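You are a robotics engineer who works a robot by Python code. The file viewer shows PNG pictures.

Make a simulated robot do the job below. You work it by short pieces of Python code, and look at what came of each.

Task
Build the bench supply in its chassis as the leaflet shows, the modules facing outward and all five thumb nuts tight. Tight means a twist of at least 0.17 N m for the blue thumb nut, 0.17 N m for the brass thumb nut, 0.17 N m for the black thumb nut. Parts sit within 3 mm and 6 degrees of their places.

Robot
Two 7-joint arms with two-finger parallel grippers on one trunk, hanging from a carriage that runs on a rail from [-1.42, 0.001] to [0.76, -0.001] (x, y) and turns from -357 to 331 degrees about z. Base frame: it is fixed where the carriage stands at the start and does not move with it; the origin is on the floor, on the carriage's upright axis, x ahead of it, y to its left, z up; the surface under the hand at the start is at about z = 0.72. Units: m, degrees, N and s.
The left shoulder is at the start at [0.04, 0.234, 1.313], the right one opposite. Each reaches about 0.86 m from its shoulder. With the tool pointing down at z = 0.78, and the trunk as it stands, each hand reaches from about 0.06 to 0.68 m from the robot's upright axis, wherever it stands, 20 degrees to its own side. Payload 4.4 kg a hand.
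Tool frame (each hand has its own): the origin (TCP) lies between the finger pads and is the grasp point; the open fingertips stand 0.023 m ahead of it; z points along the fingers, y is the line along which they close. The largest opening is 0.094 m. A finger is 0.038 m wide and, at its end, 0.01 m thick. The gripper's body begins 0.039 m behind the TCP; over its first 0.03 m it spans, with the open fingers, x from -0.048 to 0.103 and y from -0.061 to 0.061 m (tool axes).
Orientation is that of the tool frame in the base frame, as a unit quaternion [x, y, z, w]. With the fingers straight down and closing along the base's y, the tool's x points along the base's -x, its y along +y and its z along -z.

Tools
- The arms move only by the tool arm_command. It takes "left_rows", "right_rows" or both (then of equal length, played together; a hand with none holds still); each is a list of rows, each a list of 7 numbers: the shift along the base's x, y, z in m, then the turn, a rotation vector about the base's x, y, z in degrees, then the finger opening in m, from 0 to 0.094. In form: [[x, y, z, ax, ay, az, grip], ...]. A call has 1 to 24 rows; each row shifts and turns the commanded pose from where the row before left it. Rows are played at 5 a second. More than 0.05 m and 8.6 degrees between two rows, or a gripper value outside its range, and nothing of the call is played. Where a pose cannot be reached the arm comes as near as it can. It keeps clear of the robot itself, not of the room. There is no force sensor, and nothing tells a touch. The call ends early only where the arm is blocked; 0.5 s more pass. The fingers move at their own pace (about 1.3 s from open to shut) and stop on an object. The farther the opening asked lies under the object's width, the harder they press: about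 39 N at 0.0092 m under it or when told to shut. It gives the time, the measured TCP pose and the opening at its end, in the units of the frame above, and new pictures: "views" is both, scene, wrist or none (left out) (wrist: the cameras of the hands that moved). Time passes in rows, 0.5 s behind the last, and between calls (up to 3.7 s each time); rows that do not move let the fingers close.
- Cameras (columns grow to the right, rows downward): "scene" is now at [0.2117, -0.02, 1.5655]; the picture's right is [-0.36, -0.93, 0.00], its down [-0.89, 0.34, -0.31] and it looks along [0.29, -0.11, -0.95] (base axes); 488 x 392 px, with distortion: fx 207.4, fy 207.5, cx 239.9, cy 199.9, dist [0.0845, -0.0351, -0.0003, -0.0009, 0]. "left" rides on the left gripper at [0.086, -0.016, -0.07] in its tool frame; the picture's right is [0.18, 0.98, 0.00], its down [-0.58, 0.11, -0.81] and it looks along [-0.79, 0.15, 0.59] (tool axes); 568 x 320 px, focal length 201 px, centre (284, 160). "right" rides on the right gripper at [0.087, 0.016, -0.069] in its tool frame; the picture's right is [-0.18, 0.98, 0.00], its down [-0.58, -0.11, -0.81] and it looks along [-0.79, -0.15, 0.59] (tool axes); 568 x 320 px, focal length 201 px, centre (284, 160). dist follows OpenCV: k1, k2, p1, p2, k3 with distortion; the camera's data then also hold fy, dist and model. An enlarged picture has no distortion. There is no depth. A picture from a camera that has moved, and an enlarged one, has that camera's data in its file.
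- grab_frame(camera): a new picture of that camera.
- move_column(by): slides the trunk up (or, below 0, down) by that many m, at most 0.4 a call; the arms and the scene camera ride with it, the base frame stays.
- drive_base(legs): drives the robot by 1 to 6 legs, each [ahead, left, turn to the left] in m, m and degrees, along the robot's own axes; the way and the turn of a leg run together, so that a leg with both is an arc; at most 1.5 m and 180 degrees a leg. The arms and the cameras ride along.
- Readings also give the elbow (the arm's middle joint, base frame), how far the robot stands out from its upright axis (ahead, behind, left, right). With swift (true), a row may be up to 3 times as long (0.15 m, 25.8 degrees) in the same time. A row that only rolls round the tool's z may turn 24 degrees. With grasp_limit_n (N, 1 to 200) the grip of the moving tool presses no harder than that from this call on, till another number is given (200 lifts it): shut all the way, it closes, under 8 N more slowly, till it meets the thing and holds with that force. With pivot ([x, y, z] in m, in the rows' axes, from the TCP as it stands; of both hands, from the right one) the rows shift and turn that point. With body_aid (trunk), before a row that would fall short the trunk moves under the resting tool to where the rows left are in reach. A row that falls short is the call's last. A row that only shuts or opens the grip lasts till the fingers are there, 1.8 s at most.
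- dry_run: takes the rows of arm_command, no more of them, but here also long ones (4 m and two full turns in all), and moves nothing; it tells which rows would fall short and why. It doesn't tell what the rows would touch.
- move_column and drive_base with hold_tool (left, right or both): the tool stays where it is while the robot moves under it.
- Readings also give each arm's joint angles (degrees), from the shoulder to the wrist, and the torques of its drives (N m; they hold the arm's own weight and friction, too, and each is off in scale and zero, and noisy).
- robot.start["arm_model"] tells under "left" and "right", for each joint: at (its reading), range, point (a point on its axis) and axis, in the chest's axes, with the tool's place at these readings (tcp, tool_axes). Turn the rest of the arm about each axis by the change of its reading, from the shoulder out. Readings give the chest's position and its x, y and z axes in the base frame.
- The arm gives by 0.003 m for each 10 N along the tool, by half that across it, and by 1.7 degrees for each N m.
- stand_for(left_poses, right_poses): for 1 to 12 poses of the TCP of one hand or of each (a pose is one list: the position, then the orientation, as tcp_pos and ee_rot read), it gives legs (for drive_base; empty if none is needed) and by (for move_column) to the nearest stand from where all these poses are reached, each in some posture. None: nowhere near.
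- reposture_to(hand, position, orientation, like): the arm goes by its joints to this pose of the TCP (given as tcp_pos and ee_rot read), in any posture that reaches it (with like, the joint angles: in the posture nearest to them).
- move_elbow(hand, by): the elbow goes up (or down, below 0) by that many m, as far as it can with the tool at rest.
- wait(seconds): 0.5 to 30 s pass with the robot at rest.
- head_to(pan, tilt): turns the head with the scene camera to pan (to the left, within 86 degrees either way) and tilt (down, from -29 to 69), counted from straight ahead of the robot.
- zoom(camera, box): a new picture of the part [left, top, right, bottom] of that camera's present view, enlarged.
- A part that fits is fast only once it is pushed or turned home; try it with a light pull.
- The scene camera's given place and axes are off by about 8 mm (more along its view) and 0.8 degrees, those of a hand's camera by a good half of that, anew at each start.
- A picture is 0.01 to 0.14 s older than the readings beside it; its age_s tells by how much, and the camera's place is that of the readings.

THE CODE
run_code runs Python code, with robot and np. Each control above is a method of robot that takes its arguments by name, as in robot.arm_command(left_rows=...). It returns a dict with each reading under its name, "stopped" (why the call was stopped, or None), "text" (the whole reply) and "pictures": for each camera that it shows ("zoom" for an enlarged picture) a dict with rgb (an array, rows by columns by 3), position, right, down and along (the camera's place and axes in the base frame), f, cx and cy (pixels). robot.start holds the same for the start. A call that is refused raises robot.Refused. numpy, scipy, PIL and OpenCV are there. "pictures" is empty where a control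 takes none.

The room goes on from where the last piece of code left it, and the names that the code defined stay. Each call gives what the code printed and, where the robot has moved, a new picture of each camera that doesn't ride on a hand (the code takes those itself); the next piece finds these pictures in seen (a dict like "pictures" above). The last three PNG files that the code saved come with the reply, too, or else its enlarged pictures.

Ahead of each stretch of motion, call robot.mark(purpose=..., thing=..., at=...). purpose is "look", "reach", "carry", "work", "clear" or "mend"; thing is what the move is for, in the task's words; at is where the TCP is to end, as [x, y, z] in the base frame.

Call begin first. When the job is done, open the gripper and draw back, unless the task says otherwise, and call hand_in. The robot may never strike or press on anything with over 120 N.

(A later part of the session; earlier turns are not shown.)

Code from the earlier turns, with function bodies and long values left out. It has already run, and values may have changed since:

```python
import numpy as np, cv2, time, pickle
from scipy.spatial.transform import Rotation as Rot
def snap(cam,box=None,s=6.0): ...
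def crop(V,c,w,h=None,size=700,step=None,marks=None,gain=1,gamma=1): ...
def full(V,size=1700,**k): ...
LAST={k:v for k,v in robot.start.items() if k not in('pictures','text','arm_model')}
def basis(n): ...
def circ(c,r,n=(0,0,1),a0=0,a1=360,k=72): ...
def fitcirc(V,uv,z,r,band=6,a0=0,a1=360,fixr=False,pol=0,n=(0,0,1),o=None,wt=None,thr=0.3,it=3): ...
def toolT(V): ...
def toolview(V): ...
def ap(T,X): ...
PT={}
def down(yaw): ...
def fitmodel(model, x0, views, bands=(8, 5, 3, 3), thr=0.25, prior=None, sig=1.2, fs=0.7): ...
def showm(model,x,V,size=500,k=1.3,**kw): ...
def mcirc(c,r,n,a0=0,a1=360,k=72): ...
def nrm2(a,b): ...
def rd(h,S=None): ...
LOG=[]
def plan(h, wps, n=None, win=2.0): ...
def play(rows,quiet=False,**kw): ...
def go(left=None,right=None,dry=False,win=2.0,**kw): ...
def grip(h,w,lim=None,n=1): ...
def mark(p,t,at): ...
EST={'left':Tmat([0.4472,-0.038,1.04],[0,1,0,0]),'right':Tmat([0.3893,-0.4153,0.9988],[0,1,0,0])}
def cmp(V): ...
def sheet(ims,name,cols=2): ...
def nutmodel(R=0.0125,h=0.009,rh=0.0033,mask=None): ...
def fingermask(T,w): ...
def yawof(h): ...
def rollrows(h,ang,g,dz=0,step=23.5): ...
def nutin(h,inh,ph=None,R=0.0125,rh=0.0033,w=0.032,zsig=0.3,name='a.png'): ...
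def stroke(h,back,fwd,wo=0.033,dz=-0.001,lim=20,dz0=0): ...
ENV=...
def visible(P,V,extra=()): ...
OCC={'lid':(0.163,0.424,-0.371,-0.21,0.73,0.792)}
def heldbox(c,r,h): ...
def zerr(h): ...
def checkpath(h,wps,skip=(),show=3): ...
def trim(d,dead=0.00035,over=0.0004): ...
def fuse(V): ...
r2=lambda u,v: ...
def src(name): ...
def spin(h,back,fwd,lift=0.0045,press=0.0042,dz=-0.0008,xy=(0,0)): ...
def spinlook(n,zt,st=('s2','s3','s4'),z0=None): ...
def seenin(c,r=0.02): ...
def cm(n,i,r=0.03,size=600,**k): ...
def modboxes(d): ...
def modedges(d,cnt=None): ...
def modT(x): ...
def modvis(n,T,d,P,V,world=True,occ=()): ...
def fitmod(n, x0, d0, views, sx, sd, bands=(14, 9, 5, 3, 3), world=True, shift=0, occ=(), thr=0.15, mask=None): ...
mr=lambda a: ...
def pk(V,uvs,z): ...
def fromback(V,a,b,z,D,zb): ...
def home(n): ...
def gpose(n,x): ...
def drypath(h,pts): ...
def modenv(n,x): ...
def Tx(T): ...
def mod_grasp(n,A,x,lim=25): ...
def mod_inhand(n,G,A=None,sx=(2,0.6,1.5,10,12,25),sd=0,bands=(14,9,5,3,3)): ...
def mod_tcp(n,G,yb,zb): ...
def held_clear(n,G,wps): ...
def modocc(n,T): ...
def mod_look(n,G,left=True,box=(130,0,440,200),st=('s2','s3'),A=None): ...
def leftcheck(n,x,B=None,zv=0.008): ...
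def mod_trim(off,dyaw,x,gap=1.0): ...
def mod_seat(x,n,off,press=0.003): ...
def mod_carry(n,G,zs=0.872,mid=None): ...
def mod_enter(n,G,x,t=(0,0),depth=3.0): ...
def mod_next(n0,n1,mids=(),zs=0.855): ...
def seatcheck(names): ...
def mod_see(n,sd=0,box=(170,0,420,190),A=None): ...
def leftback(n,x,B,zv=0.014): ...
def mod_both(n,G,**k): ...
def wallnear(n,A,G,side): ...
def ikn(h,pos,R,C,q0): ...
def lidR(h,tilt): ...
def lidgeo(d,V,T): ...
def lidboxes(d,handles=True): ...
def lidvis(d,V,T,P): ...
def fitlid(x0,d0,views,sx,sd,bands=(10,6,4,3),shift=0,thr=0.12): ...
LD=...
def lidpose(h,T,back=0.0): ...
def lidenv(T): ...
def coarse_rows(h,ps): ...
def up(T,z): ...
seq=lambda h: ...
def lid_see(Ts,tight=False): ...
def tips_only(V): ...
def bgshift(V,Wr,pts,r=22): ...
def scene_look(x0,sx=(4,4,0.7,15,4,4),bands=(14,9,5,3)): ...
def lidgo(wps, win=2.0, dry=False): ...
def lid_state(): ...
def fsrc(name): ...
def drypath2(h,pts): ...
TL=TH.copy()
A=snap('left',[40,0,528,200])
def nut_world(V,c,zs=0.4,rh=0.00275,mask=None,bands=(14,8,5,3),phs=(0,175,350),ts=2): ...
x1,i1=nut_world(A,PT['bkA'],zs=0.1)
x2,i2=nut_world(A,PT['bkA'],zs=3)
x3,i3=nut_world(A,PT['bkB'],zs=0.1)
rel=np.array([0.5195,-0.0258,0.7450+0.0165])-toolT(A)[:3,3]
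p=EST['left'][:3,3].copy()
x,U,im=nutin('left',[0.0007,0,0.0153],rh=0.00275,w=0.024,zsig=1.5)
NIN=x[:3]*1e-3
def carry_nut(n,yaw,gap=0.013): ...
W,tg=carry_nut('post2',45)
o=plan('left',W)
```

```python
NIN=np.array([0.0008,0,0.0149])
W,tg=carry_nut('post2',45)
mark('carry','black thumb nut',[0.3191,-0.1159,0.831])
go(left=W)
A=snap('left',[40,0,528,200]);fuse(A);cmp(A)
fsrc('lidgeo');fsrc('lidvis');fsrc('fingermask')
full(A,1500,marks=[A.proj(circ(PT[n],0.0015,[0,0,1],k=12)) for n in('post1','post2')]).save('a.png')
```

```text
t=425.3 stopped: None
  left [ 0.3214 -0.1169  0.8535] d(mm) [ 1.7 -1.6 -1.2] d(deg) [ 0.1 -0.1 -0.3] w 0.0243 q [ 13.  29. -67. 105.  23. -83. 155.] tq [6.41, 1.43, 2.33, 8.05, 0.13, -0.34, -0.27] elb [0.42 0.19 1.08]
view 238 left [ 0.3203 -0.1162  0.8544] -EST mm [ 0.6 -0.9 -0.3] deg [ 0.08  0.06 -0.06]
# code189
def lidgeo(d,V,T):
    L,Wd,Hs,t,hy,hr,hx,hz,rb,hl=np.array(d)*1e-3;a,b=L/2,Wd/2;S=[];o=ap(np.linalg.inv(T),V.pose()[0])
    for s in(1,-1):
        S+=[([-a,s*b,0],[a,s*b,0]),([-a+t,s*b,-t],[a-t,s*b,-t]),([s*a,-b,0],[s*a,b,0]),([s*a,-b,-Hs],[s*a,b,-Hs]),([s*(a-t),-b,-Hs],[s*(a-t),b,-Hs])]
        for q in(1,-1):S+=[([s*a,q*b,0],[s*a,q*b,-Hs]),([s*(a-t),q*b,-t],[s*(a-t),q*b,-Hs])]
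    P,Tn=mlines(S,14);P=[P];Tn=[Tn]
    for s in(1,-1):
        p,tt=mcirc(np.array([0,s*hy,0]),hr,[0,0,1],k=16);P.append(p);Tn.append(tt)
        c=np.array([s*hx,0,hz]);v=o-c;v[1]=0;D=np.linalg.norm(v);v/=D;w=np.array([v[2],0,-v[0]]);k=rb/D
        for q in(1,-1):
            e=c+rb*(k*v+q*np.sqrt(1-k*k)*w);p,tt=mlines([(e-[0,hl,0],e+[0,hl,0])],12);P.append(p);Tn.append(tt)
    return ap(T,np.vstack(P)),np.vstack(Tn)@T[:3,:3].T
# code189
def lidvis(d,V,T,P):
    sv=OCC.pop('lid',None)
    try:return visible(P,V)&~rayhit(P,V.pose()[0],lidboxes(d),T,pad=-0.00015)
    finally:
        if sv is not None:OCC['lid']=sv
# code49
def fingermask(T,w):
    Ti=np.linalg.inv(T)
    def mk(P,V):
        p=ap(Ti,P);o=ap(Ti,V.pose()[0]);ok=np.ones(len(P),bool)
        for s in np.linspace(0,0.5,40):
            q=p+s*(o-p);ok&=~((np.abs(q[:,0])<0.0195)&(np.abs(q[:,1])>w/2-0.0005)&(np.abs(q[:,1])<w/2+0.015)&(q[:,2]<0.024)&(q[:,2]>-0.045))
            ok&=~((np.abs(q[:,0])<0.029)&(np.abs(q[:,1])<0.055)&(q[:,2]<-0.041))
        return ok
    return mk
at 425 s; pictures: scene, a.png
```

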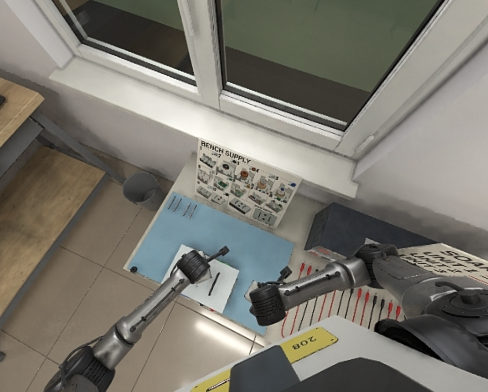

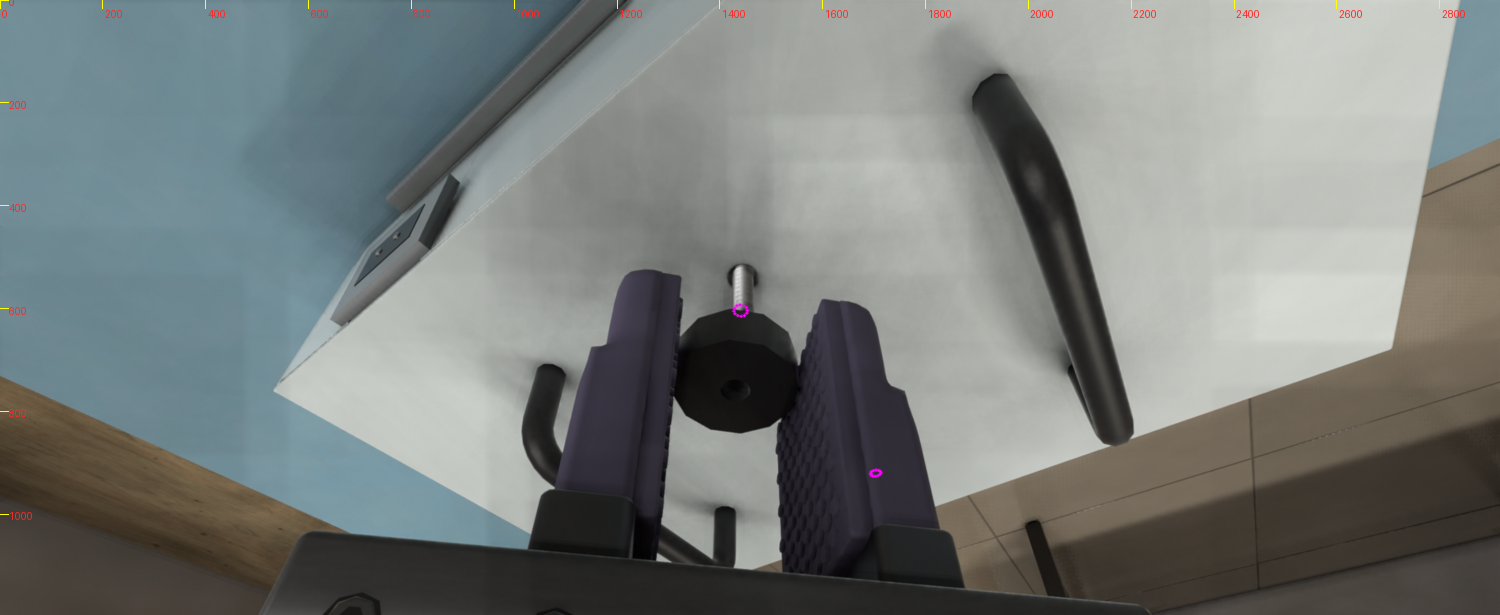

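```python
def post_fit(A,n,xl,extra=()):
    T=modT(xl);s=1 if n=='post1' else -1;c0=ap(T,[0,s*0.035,0]);up=T[:3,2]
    def m(x,V):
        c=c0+T[:3,:3]@np.array([x[0],x[1],0])*1e-3;o=V.pose()[0];e=o-c;e-=up*(e@up);D=np.linalg.norm(e);e/=D;f=np.cross(up,e);P=[];Tn=[];r=0.0025
        for sg in(1,-1):
            P.append(c+r*(e*r/D+sg*f)+np.linspace(0.005,0.012,10)[:,None]*up);Tn.append(np.tile(up,(10,1)))
        p,t=mcirc(c+up*(0.0141+x[2]*1e-3),0.0015,up,k=16);P.append(p);Tn.append(t)
        P=np.vstack(P);sv=dict(OCC);OCC.clear()
        try:K=visible(P,V,extra)
        finally:OCC.update(sv)
        return P,np.vstack(Tn),K
    x,res,D=fitmodel(m,[0,0,0],[A],bands=(5,4,3),thr=0.1,prior=lambda x:[x[0]/0.5,x[1]/0.5,x[2]/0.2])
    print(n,'in hole',np.round(x,2),'res',round(res,2),'n',D[0][3].sum());c=c0+T[:3,:3]@np.array([x[0]*1e-3,x[1]*1e-3,0.0141+x[2]*1e-3])
    return c,A.proj(m(x,A)[0][D[0][3]])
def nut_in(A,inh,w=0.024,zs=1.0,phs=(0,175,350)):
    U=toolview(A);mk=fingermask(np.eye(4),w);m=nutmodel(h=-0.009,rh=0.00275,mask=mk)
    def mm(x,V):
        P,T,K=m(x,V);K=K.copy();k=K[:72].reshape(12,2,3);o=V.pose()[0];c=x[:3]*1e-3
        mid=P[:72].reshape(12,2,3,3)[:,0,1];out=mid-c;vis=((o-mid)*out).sum(1)/np.linalg.norm(o-mid,axis=1)/0.0125>0.1
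        k[:,1,:]=vis[:,None]&mk(P[:72].reshape(12,2,3,3)[:,1].reshape(-1,3),V).reshape(12,3);K[:72]=k.ravel();return P,T,K
    best=None
    for p0 in phs:
        x,res,D=fitmodel(mm,[*(np.array(inh)*1e3),0,0,p0],[U],bands=(10,6,4,3),thr=0.1,prior=lambda x:[(x[2]-inh[2]*1e3)/zs,x[3]/10,x[4]/10])
        if best is None or res<best[1]:best=(x,res)
    x,res=best;print('in hand',np.round(x[:3],2),'tilt',np.round(np.degrees(x[3:5]*1e-3),1),'phase',round(np.degrees(x[5]*1e-3)%30,1),'res',round(res,2))
    return x,showm(mm,x,U,size=500,k=1.6,gamma=0.6)
def over_post(n,A=None):
    if A is None:A=snap('left',[40,0,528,200]);fuse(A);cmp(A)
    x,im=nut_in(A,NIN);Tt=toolT(A);hb=[(heldbox(x[:3]*1e-3,0.0125,0.009),Tt)]
    c=ap(Tt,x[:3]*1e-3);OCC['held']=(c[0]-0.013,c[0]+0.013,c[1]-0.013,c[1]+0.013,c[2]-0.013,c[2])
    try:xl,d,mk=fitlid(Tx(TL),LD,[A],[3,3,3,10,6,6],np.zeros(10),bands=(14,9,5,3))
    finally:OCC.pop('held')
    tg,q=post_fit(A,n,xl,hb);cb=ap(Tt,x[:3]*1e-3+0.013*nrm2(x[3],x[4]));print('foot',cb,'tip',tg,'off mm',np.round((tg-cb)*1e3,2))
    sheet([im,crop(A,A.proj(tg),160,size=500,marks=[q,mk[0]])],'a.png');full(A,1500,marks=mk).save('b.png');return A,x,cb,tg
A,x,cb,tg=over_post('post2',A)
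```

```text
in hand [ 0.57  0.05 15.12] tilt [-0.   0.4] phase 14.9 res 0.14
lid pos [318.95 -79.99 800.64] yaw 0.03 tilt [0.04 0.09] dims [258.37 159.94  59.6    1.96  35.05   3.35  60.02  29.61   3.8   32.  ] n [65] med 0.30 shift 
post2 in hole [ 0.3  -0.13  0.  ] res 0.28 n 10
foot [ 0.3197 -0.1165  0.8263] tip [ 0.3193 -0.1151  0.8147] off mm [ -0.45   1.35 -11.6 ]
at 425 s; pictures: a.png, b.png
```

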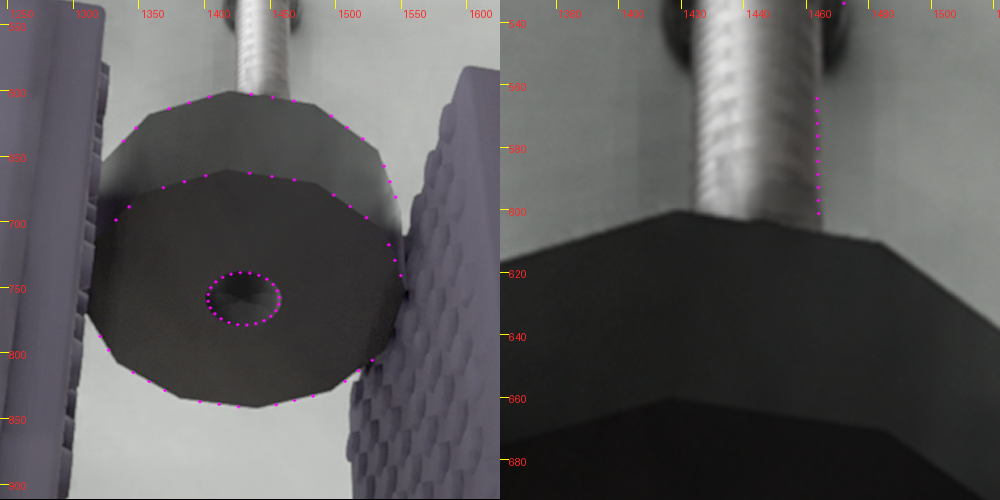

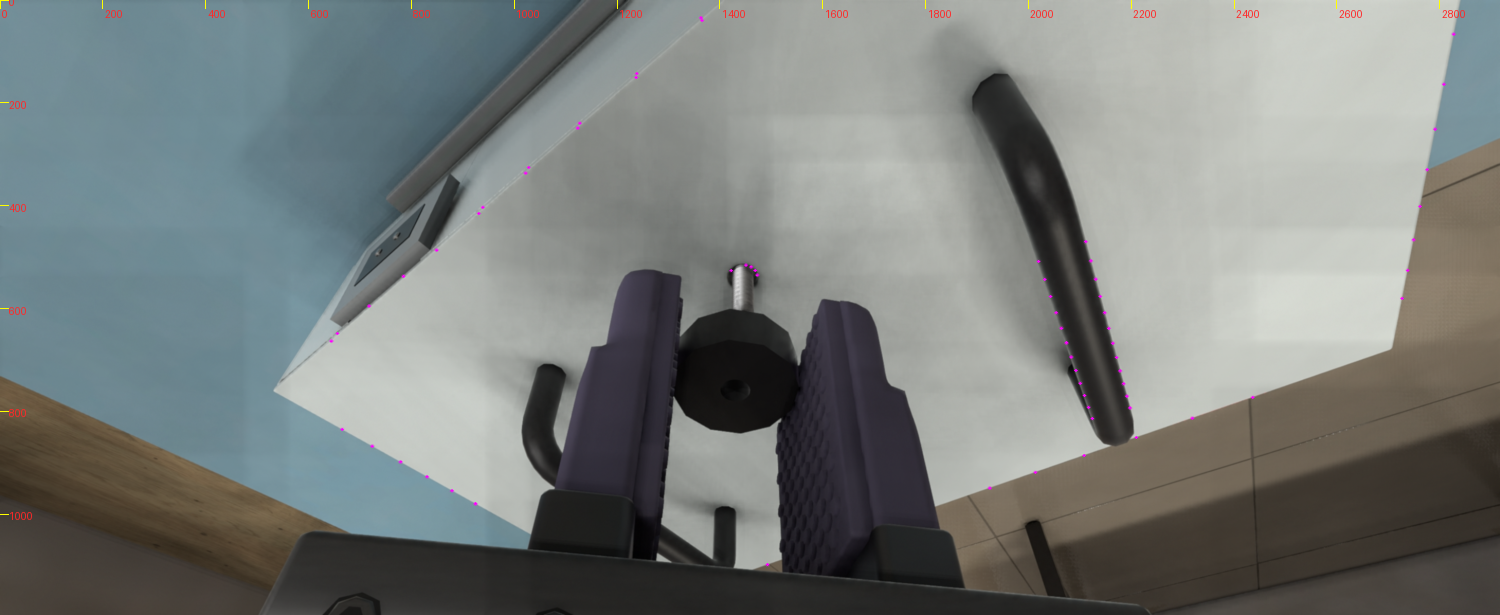

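```python
NIN=x[:3]*1e-3
d=tg-cb;d[0]-=0.0002;t=trim(d[:2]);dz=d[2]+0.001;print(t,dz)
play({'left':[[t[0]*0.6,t[1]*0.6,dz*0.4,0,0,0,0],[t[0]*0.4,t[1]*0.4,dz*0.4,0,0,0,0],[0,0,dz*0.2,0,0,0,0]]})
A,x,cb,tg=over_post('post2')
```

```text
[-0.0003  0.0009] -0.010604552031525882
t=426.2 stopped: None
  left [ 0.3212 -0.1156  0.843 ] d(mm) [ 1.8 -1.3 -1.1] d(deg) [ 0.1 -0.1 -0.3] w 0.0243 q [ 12.  29. -67. 104.  23. -82. 155.] tq [5.91, 0.82, 3.02, 7.34, -0.05, -0.21, -0.3] elb [0.42 0.19 1.08]
view 239 left [ 0.3206 -0.1152  0.8444] -EST mm [ 1.2 -0.8  0.3] deg [ 0.08 -0.03 -0.14]
in hand [ 0.6   0.06 15.09] tilt [0.  0.4] phase 15.0 res 0.18
lid pos [319.53 -80.04 799.97] yaw 0.01 tilt [-0.03  0.03] dims [258.37 159.94  59.6    1.96  35.05   3.35  60.02  29.61   3.8   32.  ] n [58] med 0.25 shift 
post2 in hole [0. 0. 0.] res 0.0 n 0
foot [ 0.32   -0.1155  0.8163] tip [ 0.3195 -0.115   0.8141] off mm [-0.51  0.44 -2.25]
at 426 s; pictures: scene, a.png, b.png
```

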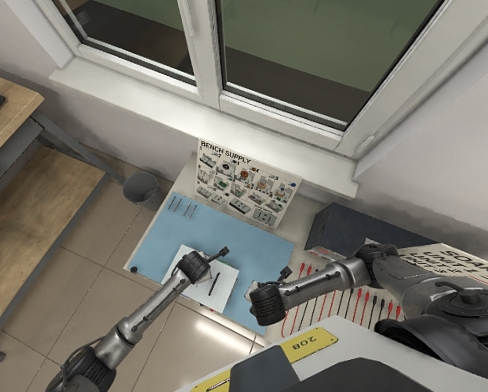

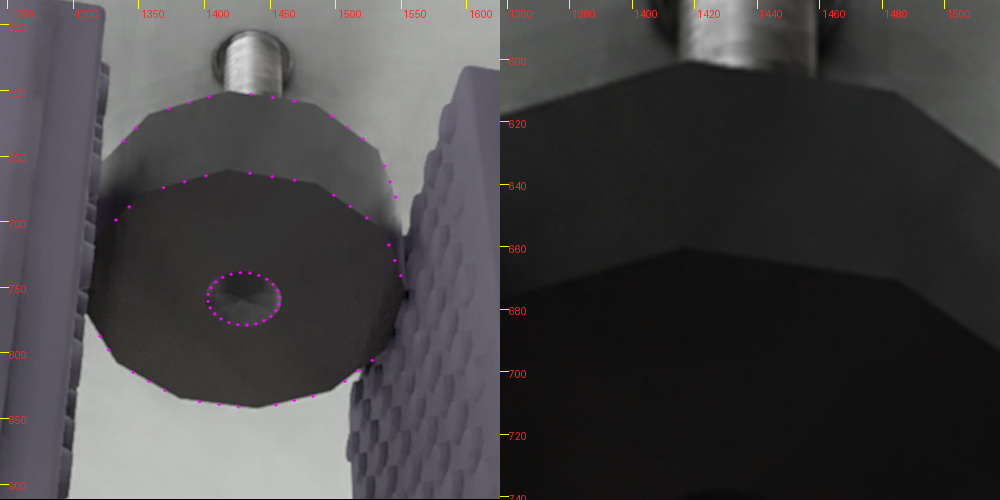

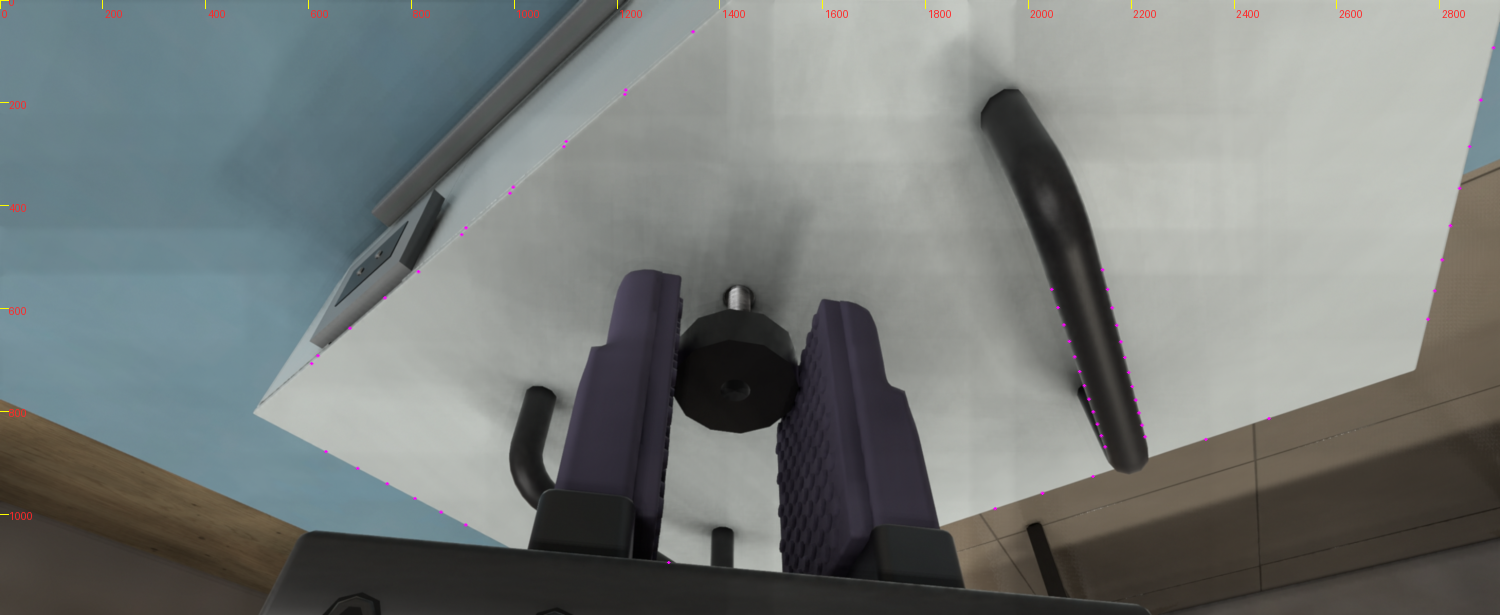

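```python
z0=zerr('left')
play({'left':[[-0.0004,0.00035,-0.0015,0,0,0,0],[0,0,-0.0025,0,0,0,0],[0,0,-0.003,0,0,0,0]]});print(z0,zerr('left'))
A,x,cb,tg=over_post('post2')
```

```text
t=427.2 stopped: None
  left [ 0.3206 -0.1158  0.8365] d(mm) [ 1.6 -1.8 -0.6] d(deg) [ 0.1 -0.1 -0.3] w 0.0243 q [ 12.  28. -67. 102.  22. -81. 154.] tq [5.08, 0.3, 2.36, 7.18, 0.06, -0.11, -0.27] elb [0.42 0.18 1.08]
-1.1317333248455075 -0.6317333248455625
view 240 left [ 0.3198 -0.1144  0.8371] -EST mm [ 0.8 -0.4 -0. ] deg [ 0.02 -0.01 -0.16]
in hand [ 0.63  0.04 15.05] tilt [0.  0.4] phase 14.9 res 0.3
lid pos [318.71 -79.75 799.55] yaw -0.08 tilt [-0.06  0.08] dims [258.37 159.94  59.6    1.96  35.05   3.35  60.02  29.61   3.8   32.  ] n [48] med 0.37 shift 
post2 in hole [0. 0. 0.] res 0.0 n 0
foot [ 0.3193 -0.1147  0.8091] tip [ 0.3187 -0.1147  0.8137] off mm [-0.58 -0.02  4.64]
at 427 s; pictures: scene, a.png, b.png
```

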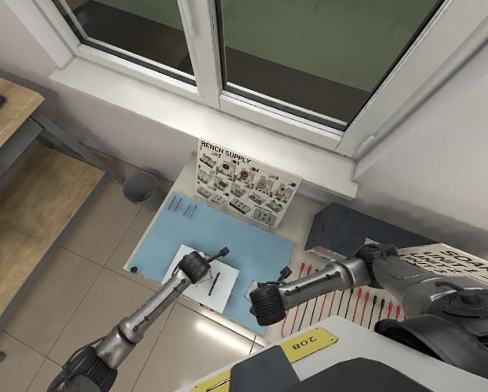

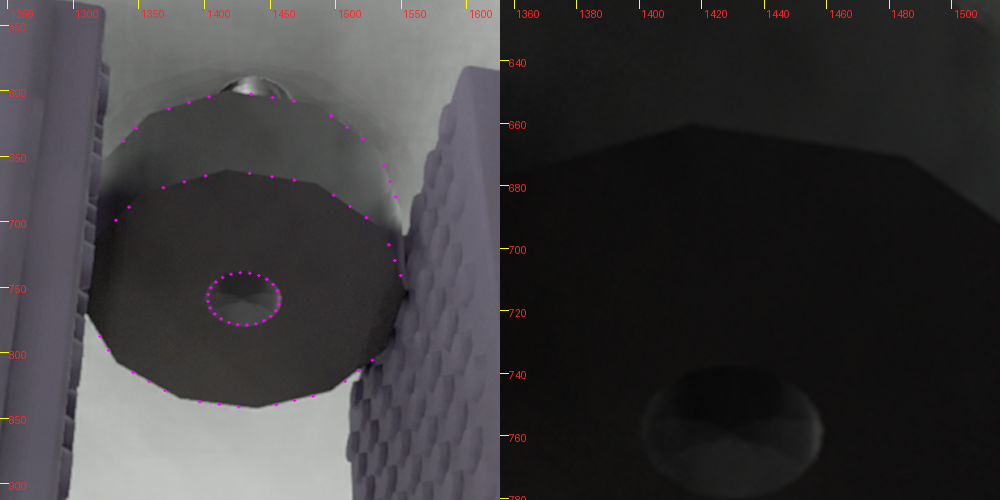

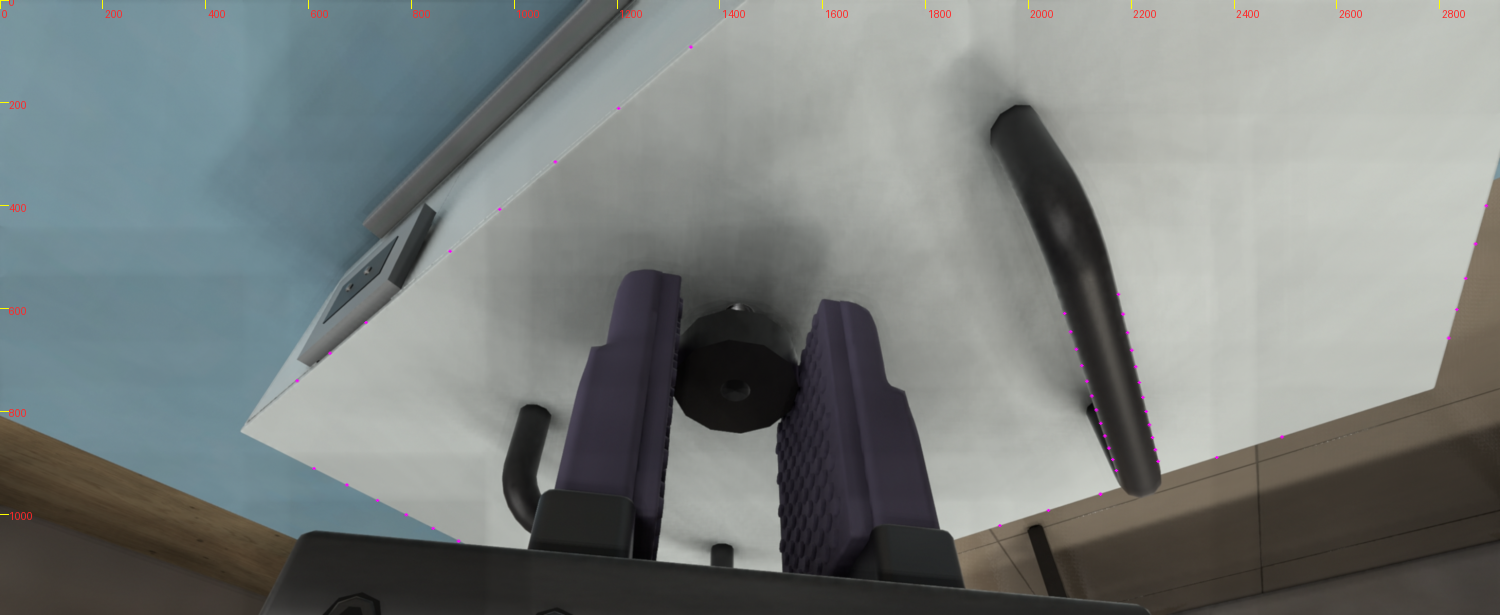

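```python
z0=zerr('left')
play({'left':[[-0.0002,0,-0.003,0,0,0,0],[0,0,-0.0025,0,0,0,0],[0,0,-0.0012,0,0,0,0]]});print(z0,zerr('left'))
def seat_look(n,w=0.024):
    A=snap('left',[40,0,528,200]);fuse(A);cmp(A);x,im=nut_in(A,NIN,w=w);Tt=toolT(A)
    c=ap(Tt,x[:3]*1e-3);OCC['held']=(c[0]-0.013,c[0]+0.013,c[1]-0.013,c[1]+0.013,c[2]-0.013,c[2])
    try:xl,d,mk=fitlid(Tx(TL),LD,[A],[3,3,3,10,6,6],np.zeros(10),bands=(14,9,5,3))
    finally:OCC.pop('held')
    q=ap(np.linalg.inv(modT(xl)),c)*1e3-[0,35 if n=='post1' else -35,13];print('foot over the lid hole (mm)',np.round(q,2))
    sheet([im,full(A,1000,marks=mk)],'a.png');return A,x,q
A,x,q=seat_look('post2')
```

```text
t=428.1 stopped: None
  left [ 0.3197 -0.1135  0.8317] d(mm) [0.9 0.5 1.3] d(deg) [ 0.  -0.1 -0.3] w 0.0243 q [ 12.  28. -67. 101.  22. -80. 154.] tq [4.63, -0.03, 2.11, 6.34, 0.2, -0.02, -0.26] elb [0.41 0.19 1.08]
-0.6317333248455625 1.2682666751543392
view 241 left [ 0.3196 -0.1141  0.8313] -EST mm [ 0.8 -0.1  0.9] deg [ 0.06 -0.1  -0.14]
in hand [ 0.71  0.07 15.14] tilt [0.3 0.1] phase 14.7 res 0.34
lid pos [319.14 -79.38 799.76] yaw -0.05 tilt [0.01 0.05] dims [258.37 159.94  59.6    1.96  35.05   3.35  60.02  29.61   3.8   32.  ] n [49] med 0.30 shift 
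foot over the lid hole (mm) [-0.06 -0.19  3.4 ]
at 428 s; pictures: scene, a.png
```

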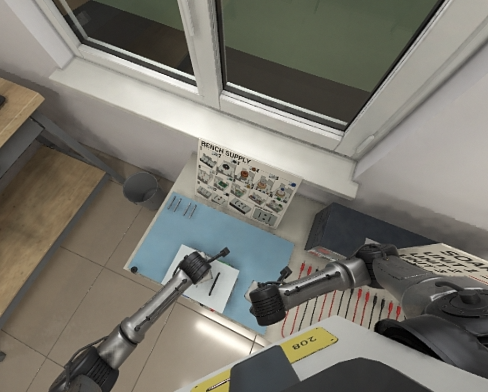

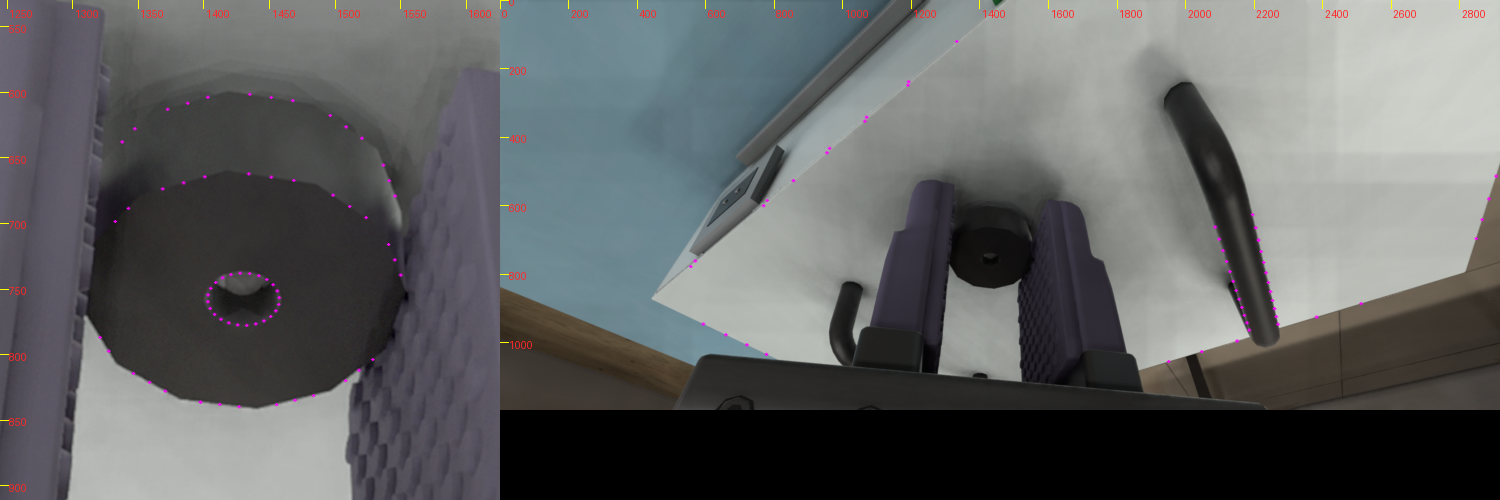

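```python
mark('work','black thumb nut',[0.3191,-0.1159,0.828])
stroke('left',0,330,dz=-0.0009,lim=20) if False else play({'left':rollrows('left',-330,0.0,dz=-0.0009)})
print(yawof('left'),zerr('left'))
A,x,q=seat_look('post2')
```

```text
t=431.7 stopped: None
  left [ 0.3204 -0.1142  0.8311] d(mm) [ 1.6 -0.2  1.6] d(deg) [-0.2  0.  -0.4] w 0.0243 q [  55.   23. -127.  101.   39.  -56. -134.] tq [11.53, 0.04, 2.05, 2.57, 0.11, -0.6, -0.42] elb [0.54 0.03 1.2 ]
75.0000000000003 1.568266675153529
view 242 left [ 0.3199 -0.1139  0.8307] -EST mm [1.1 0.1 1.2] deg [-0.04  0.02 -0.17]
in hand [ 0.85  0.04 14.74] tilt [0.2 0.1] phase 14.4 res 0.27
lid pos [320.28 -79.61 800.03] yaw 0.20 tilt [-0.05  0.25] dims [258.37 159.94  59.6    1.96  35.05   3.35  60.02  29.61   3.8   32.  ] n [75] med 0.31 shift 
foot over the lid hole (mm) [-0.87 -0.09  2.9 ]
at 432 s; pictures: scene, a.png
```

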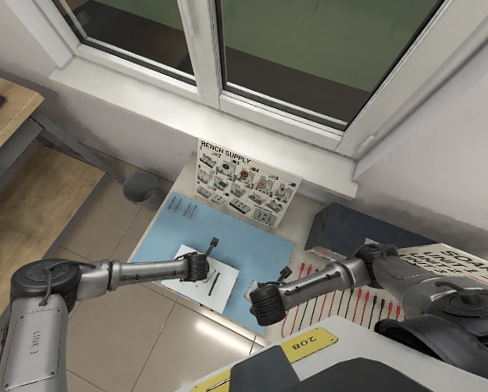

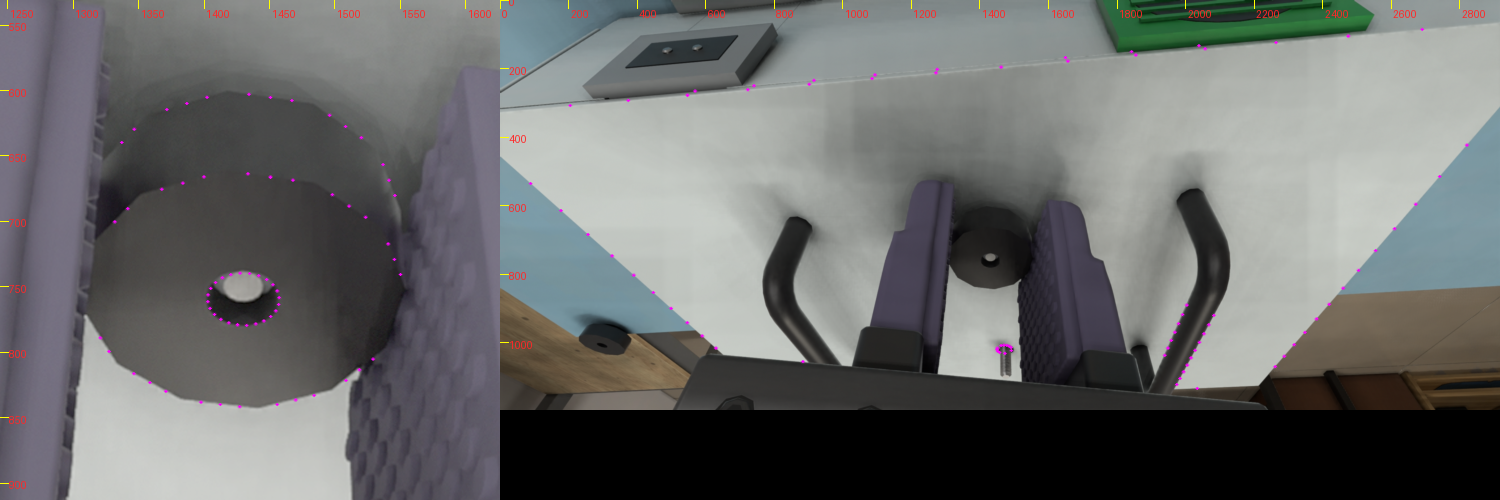

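```python
def tip_in(A,x,s0):
    U=toolview(A);c=x[:3]*1e-3;best=None
    def m(v,V):
        P,T=mcirc(c+np.array([v[2],v[1],-v[0]])*1e-3,0.0015,[0,0,1],k=24);o=V.pose()[0]
        Q=P+(o-P)*((c[2]-P[:,2])/(o[2]-P[:,2]))[:,None];K=(np.linalg.norm((Q-c)[:,:2],axis=1)<0.0025)|(v[0]>0)
        return P,T,K
    for s in(s0-0.5,s0,s0+0.5):
        v,res,D=fitmodel(m,[s,0,0],[U],bands=(5,3,3),thr=0.1,prior=lambda v:[v[1]/0.3,v[2]/0.02])
        print('  tip over nut top',np.round(v,2),'res',round(res,2),D[0][3].sum())
        if best is None or res<best[1]:best=(v,res)
    return best[0],crop(U,U.proj(c),110,size=500,marks=[U.proj(m(best[0],U)[0])])
v,im=tip_in(A,x,-1.6)
for i in range(2):
    stroke('left',270,270,wo=0.033,dz=-0.0005,lim=20);print(yawof('left'),zerr('left'))
A,x,q=seat_look('post2');v,im2=tip_in(A,x,-0.4);sheet([im,im2],'b.png')
```

```text
tip over nut top [-1.35 -0.01  0.  ] res 0.06 18
  tip over nut top [-1.35 -0.01  0.  ] res 0.06 18
  tip over nut top [-1.35 -0.01  0.  ] res 0.06 18
t=439.2 stopped: None
  left [ 0.3196 -0.1157  0.8279] d(mm) [ 0.8 -1.7 -1.1] d(deg) [-0.1  0.1 -0.1] w 0.0241 q [  55.   23. -127.  101.   39.  -56. -134.] tq [12.58, 0.4, 3.24, 4.69, 0.24, -0.72, -0.32] elb [0.54 0.03 1.19]
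74.99999999999963 -1.1317333248458405
t=447.0 stopped: None
  left [ 0.3206 -0.1146  0.8283] d(mm) [ 1.8 -0.6 -0.2] d(deg) [-0.1  0.2 -0.3] w 0.0241 q [  55.   23. -127.  101.   39.  -56. -134.] tq [13.87, -0.33, 2.7, 4.54, 0.37, -0.6, -0.29] elb [0.53 0.03 1.19]
74.99999999999953 -0.2317333248451625
view 243 left [ 0.3198 -0.1143  0.8287] -EST mm [ 1.  -0.3  0.2] deg [-0.02  0.08 -0.08]
in hand [ 0.69  0.05 13.71] tilt [ 0.1 -0. ] phase 14.4 res 0.22
lid pos [320.29 -79.94 800.39] yaw 0.13 tilt [-0.03  0.27] dims [258.37 159.94  59.6    1.96  35.05   3.35  60.02  29.61   3.8   32.  ] n [79] med 0.33 shift 
foot over the lid hole (mm) [-0.91  0.01  1.6 ]
  tip over nut top [-0.18  0.01  0.  ] res 0.32 23
  tip over nut top [-0.18  0.01  0.  ] res 0.32 23
  tip over nut top [-0.18  0.01  0.  ] res 0.32 23
at 447 s; pictures: scene, a.png, b.png
```

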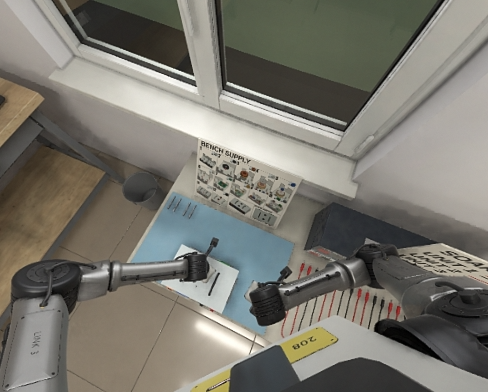

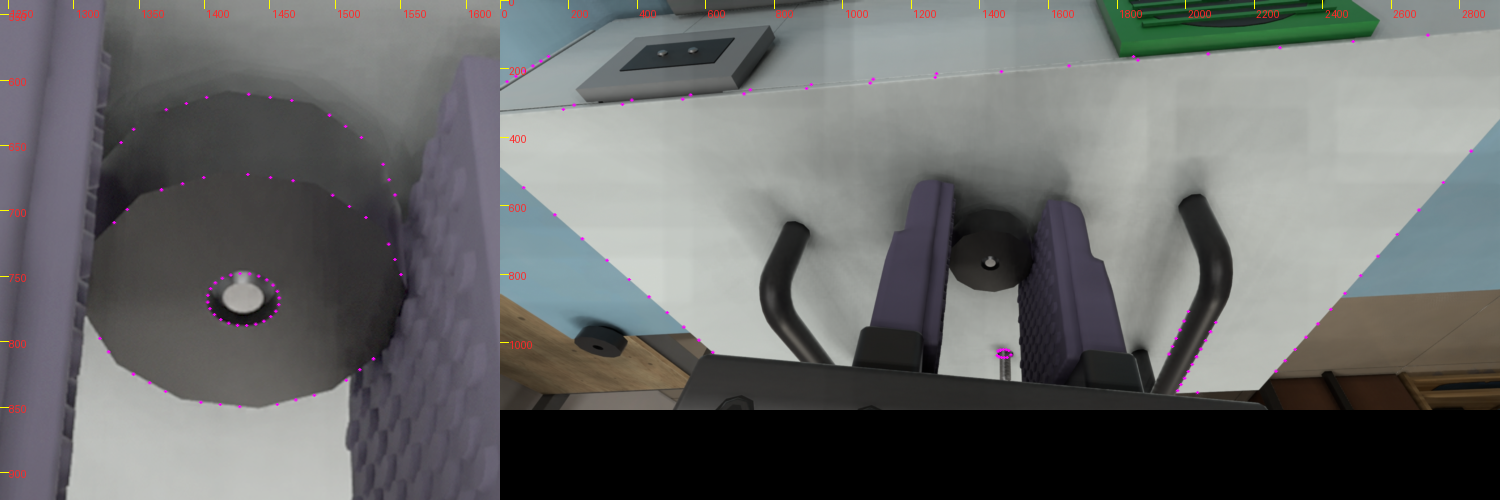

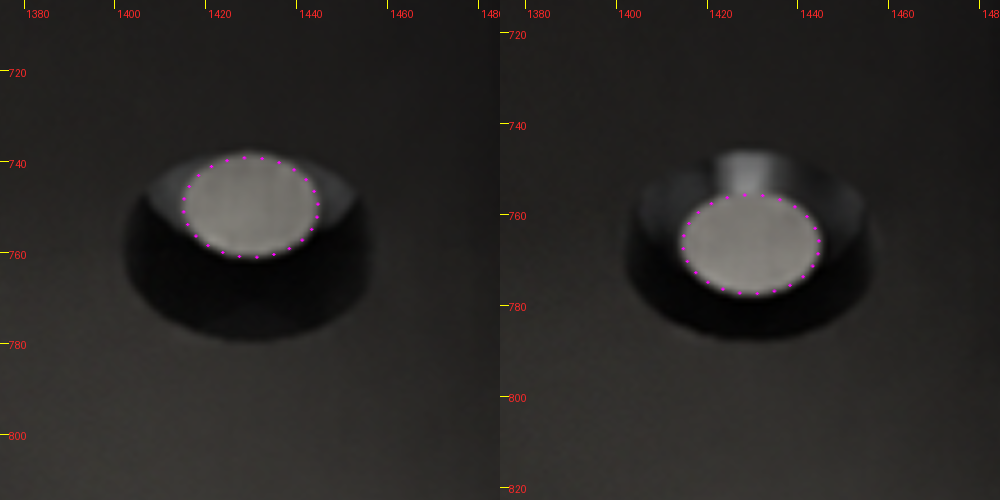

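```python
stroke('left',270,270,wo=0.033,dz=-0.0005,lim=20,dz0=0.001);print(yawof('left'),zerr('left'))
stroke('left',270,180,wo=0.033,dz=-0.0003,lim=32);print(yawof('left'),zerr('left'))
NIN[2]=0.0145
A,x,q=seat_look('post2');v,im2=tip_in(A,x,0.8);im2.save('b.png')
```

```text
t=454.9 stopped: None
  left [ 0.3204 -0.1159  0.8303] d(mm) [ 1.6 -1.9  1.3] d(deg) [0.1 0.1 0. ] w 0.0243 q [  55.   23. -126.  101.   39.  -56. -134.] tq [12.6, 0.18, 3.77, 4.17, -0.22, -0.44, -0.29] elb [0.54 0.03 1.19]
74.99999999999942 1.2682666751554494
t=461.7 stopped: None
  left [ 0.3193 -0.1135  0.8283] d(mm) [ 0.5  0.5 -0.4] d(deg) [ 0.1  0.2 -0.1] w 0.0238 q [  36.   30. -100.  101.   33.  -68.  -64.] tq [9.18, 1.09, 3.35, 6.15, 0.07, -0.5, -0.28] elb [0.5  0.12 1.13]
164.99999999999943 -0.43173332484447435
view 244 left [ 0.3187 -0.114   0.8291] -EST mm [-0.1  0.   0.4] deg [ 0.09  0.14 -0.01]
in hand [ 0.38  0.06 16.01] tilt [0.5 0.2] phase 14.1 res 0.29
lid pos [319.44 -79.23 799.73] yaw -0.16 tilt [0.08 0.09] dims [258.37 159.94  59.6    1.96  35.05   3.35  60.02  29.61   3.8   32.  ] n [46] med 0.28 shift 
foot over the lid hole (mm) [-0.33  0.15  0.43]
  tip over nut top [ 0.88 -0.02  0.  ] res 0.14 24
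  tip over nut top [ 0.88 -0.02  0.  ] res 0.14 24
  tip over nut top [ 0.88 -0.02  0.  ] res 0.14 24
at 462 s; pictures: scene, a.png, b.png
```

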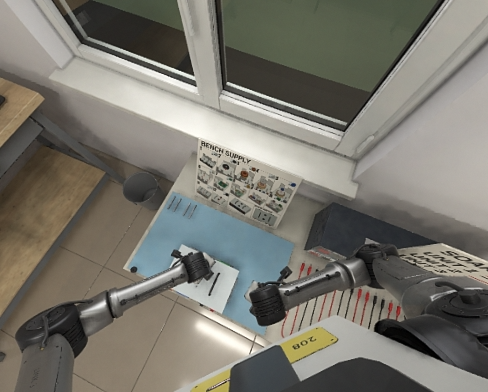

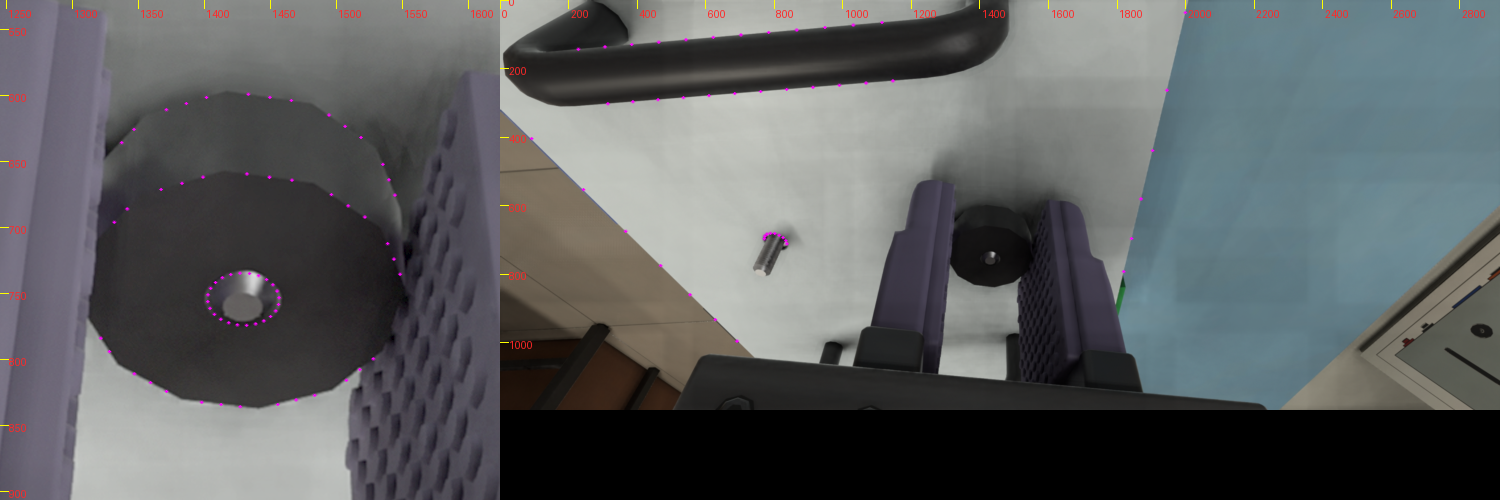

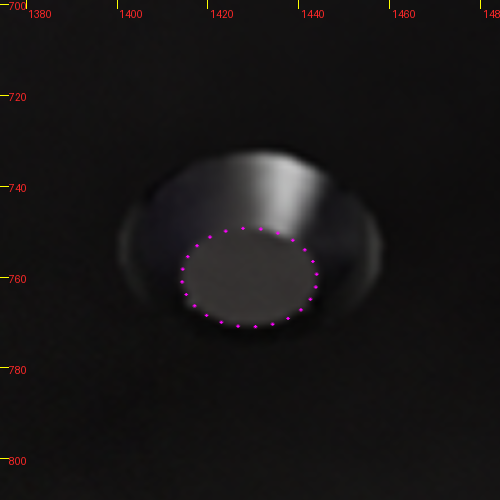

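```python
def tq7(h='left'):return LAST[h+'_joint torques'][6]
def nud(ang,dz=0.):
    n=max(1,int(np.ceil(ang/15)));z=-EST['left'][:3,2]
    play({'left':[[0.,0.,dz/n,*map(float,-z*ang/n),0.0]]*n},quiet=True)
    e=np.degrees(Rot.from_matrix(rd('left')[:3,:3]@EST['left'][:3,:3].T).as_rotvec())[2]
    print('yaw %.0f j7 %.0f tq %.2f lag %.2f w %.4f zerr %.1f'%(yawof('left'),LAST['left_joint angles'][6],tq7(),e,LAST['left_width'],zerr('left')))
for a in(30,20,20,20):
    nud(a)
    if tq7()<-0.39:break
x,U,im=nutin('left',[0.0005,0,0.0158],rh=0.00275,w=0.024,zsig=1.0);im.save('a.png')
```

```text
yaw 135 j7 -88 tq -0.22 lag -0.28 w 0.0238 zerr -0.5
yaw 115 j7 -104 tq -0.36 lag -0.09 w 0.0238 zerr -0.5
yaw 95 j7 -119 tq -0.22 lag 0.27 w 0.0238 zerr -0.6
yaw 75 j7 -134 tq -0.26 lag -0.02 w 0.0238 zerr -0.6
in hand [ 0.46  0.03 15.91] phase 13.9 res 0.27
at 465 s; pictures: scene, a.png
```

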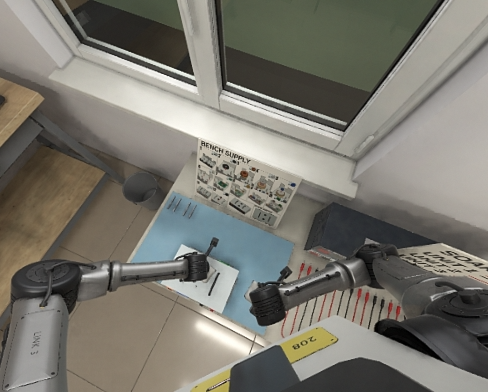

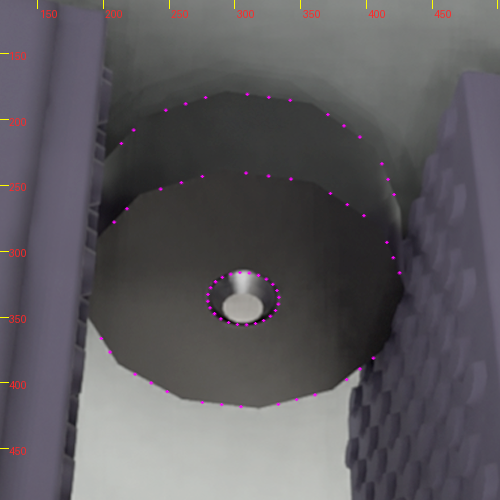

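```python
def tqavg(n=8):
    v=[]
    for i in range(n):
        r=robot.grab_frame(camera='left')
        if 'left_joint torques' in r:v.append(r['left_joint torques'][6])
    return v
print(tqavg(5))
stroke('left',180,45,wo=0.033,dz=-0.0001,lim=35)
for a in(20,20,20,20,20):
    if tq7()<-0.42:break
    nud(a)
A=snap('left',[228,70,328,160]);x,im=nut_in(A,[0.0005,0,0.0158]);v,im2=tip_in(A,x,1.1);sheet([im,im2],'a.png')
```

```text
[]
t=470.0 stopped: None
  left [ 0.3211 -0.1139  0.829 ] d(mm) [2.3 0.1 0.4] d(deg) [ 0.3 -0.1  0.3] w 0.0241 q [ 25.  31. -86. 101.  29. -74. -28.] tq [9.27, 1.12, 2.83, 6.02, -0.17, -0.45, -0.54] elb [0.47 0.15 1.11]
in hand [ 0.31  0.02 16.33] tilt [0.3 0.1] phase 14.1 res 0.2
  tip over nut top [ 1.09 -0.02  0.  ] res 0.28 24
  tip over nut top [ 1.09 -0.02  0.  ] res 0.28 24
  tip over nut top [ 1.09 -0.02  0.  ] res 0.28 24
at 470 s; pictures: scene, a.png
```

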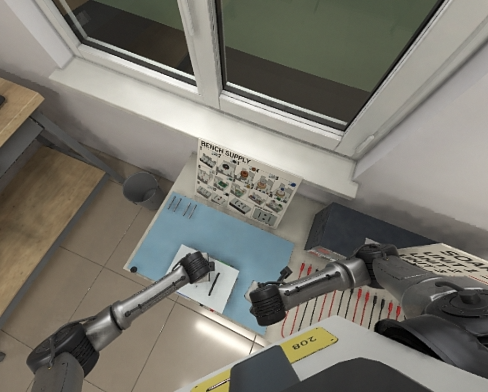

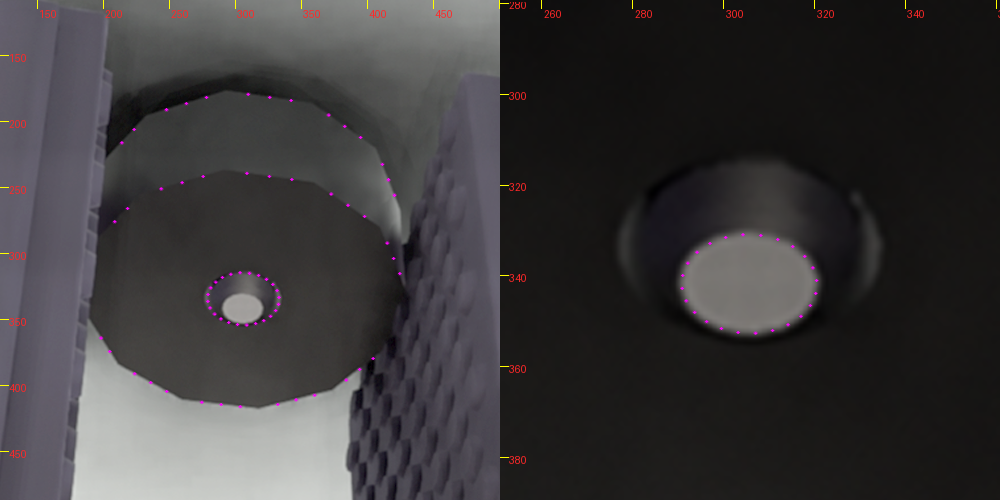

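```python
nud(5)
A=snap('left',[228,70,328,160]);x,im=nut_in(A,[0.0005,0,0.0162]);im.save('a.png')
print([ (round(l['time'],1),l['left_joint torques'][6]) for l in LOG[-30:]])
```

```text
yaw -155 j7 -32 tq -0.59 lag 0.29 w 0.0241 zerr 0.3
in hand [ 0.31  0.02 16.32] tilt [0.3 0.2] phase 14.1 res 0.17
[(406.8, -0.28), (410.2, -0.42), (411.2, -0.42), (412.6, -0.41), (414.1, -0.53), (415.8, -0.54), (416.9, -0.34), (419.4, -0.24), (420.7, -0.26), (421.7, -0.23), (425.3, -0.27), (426.2, -0.3), (427.2, -0.27), (428.1, -0.26), (431.7, -0.42), (435.1, -0.29), (439.2, -0.32), (442.9, -0.29), (447.0, -0.29), (450.7, -0.31), (454.9, -0.29), (458.6, -0.31), (461.7, -0.28), (462.6, -0.22), (463.5, -0.36), (464.2, -0.22), (465.0, -0.26), (468.1, -0.33), (470.0, -0.54), (470.6, -0.59)]
at 471 s; pictures: scene, a.png
```

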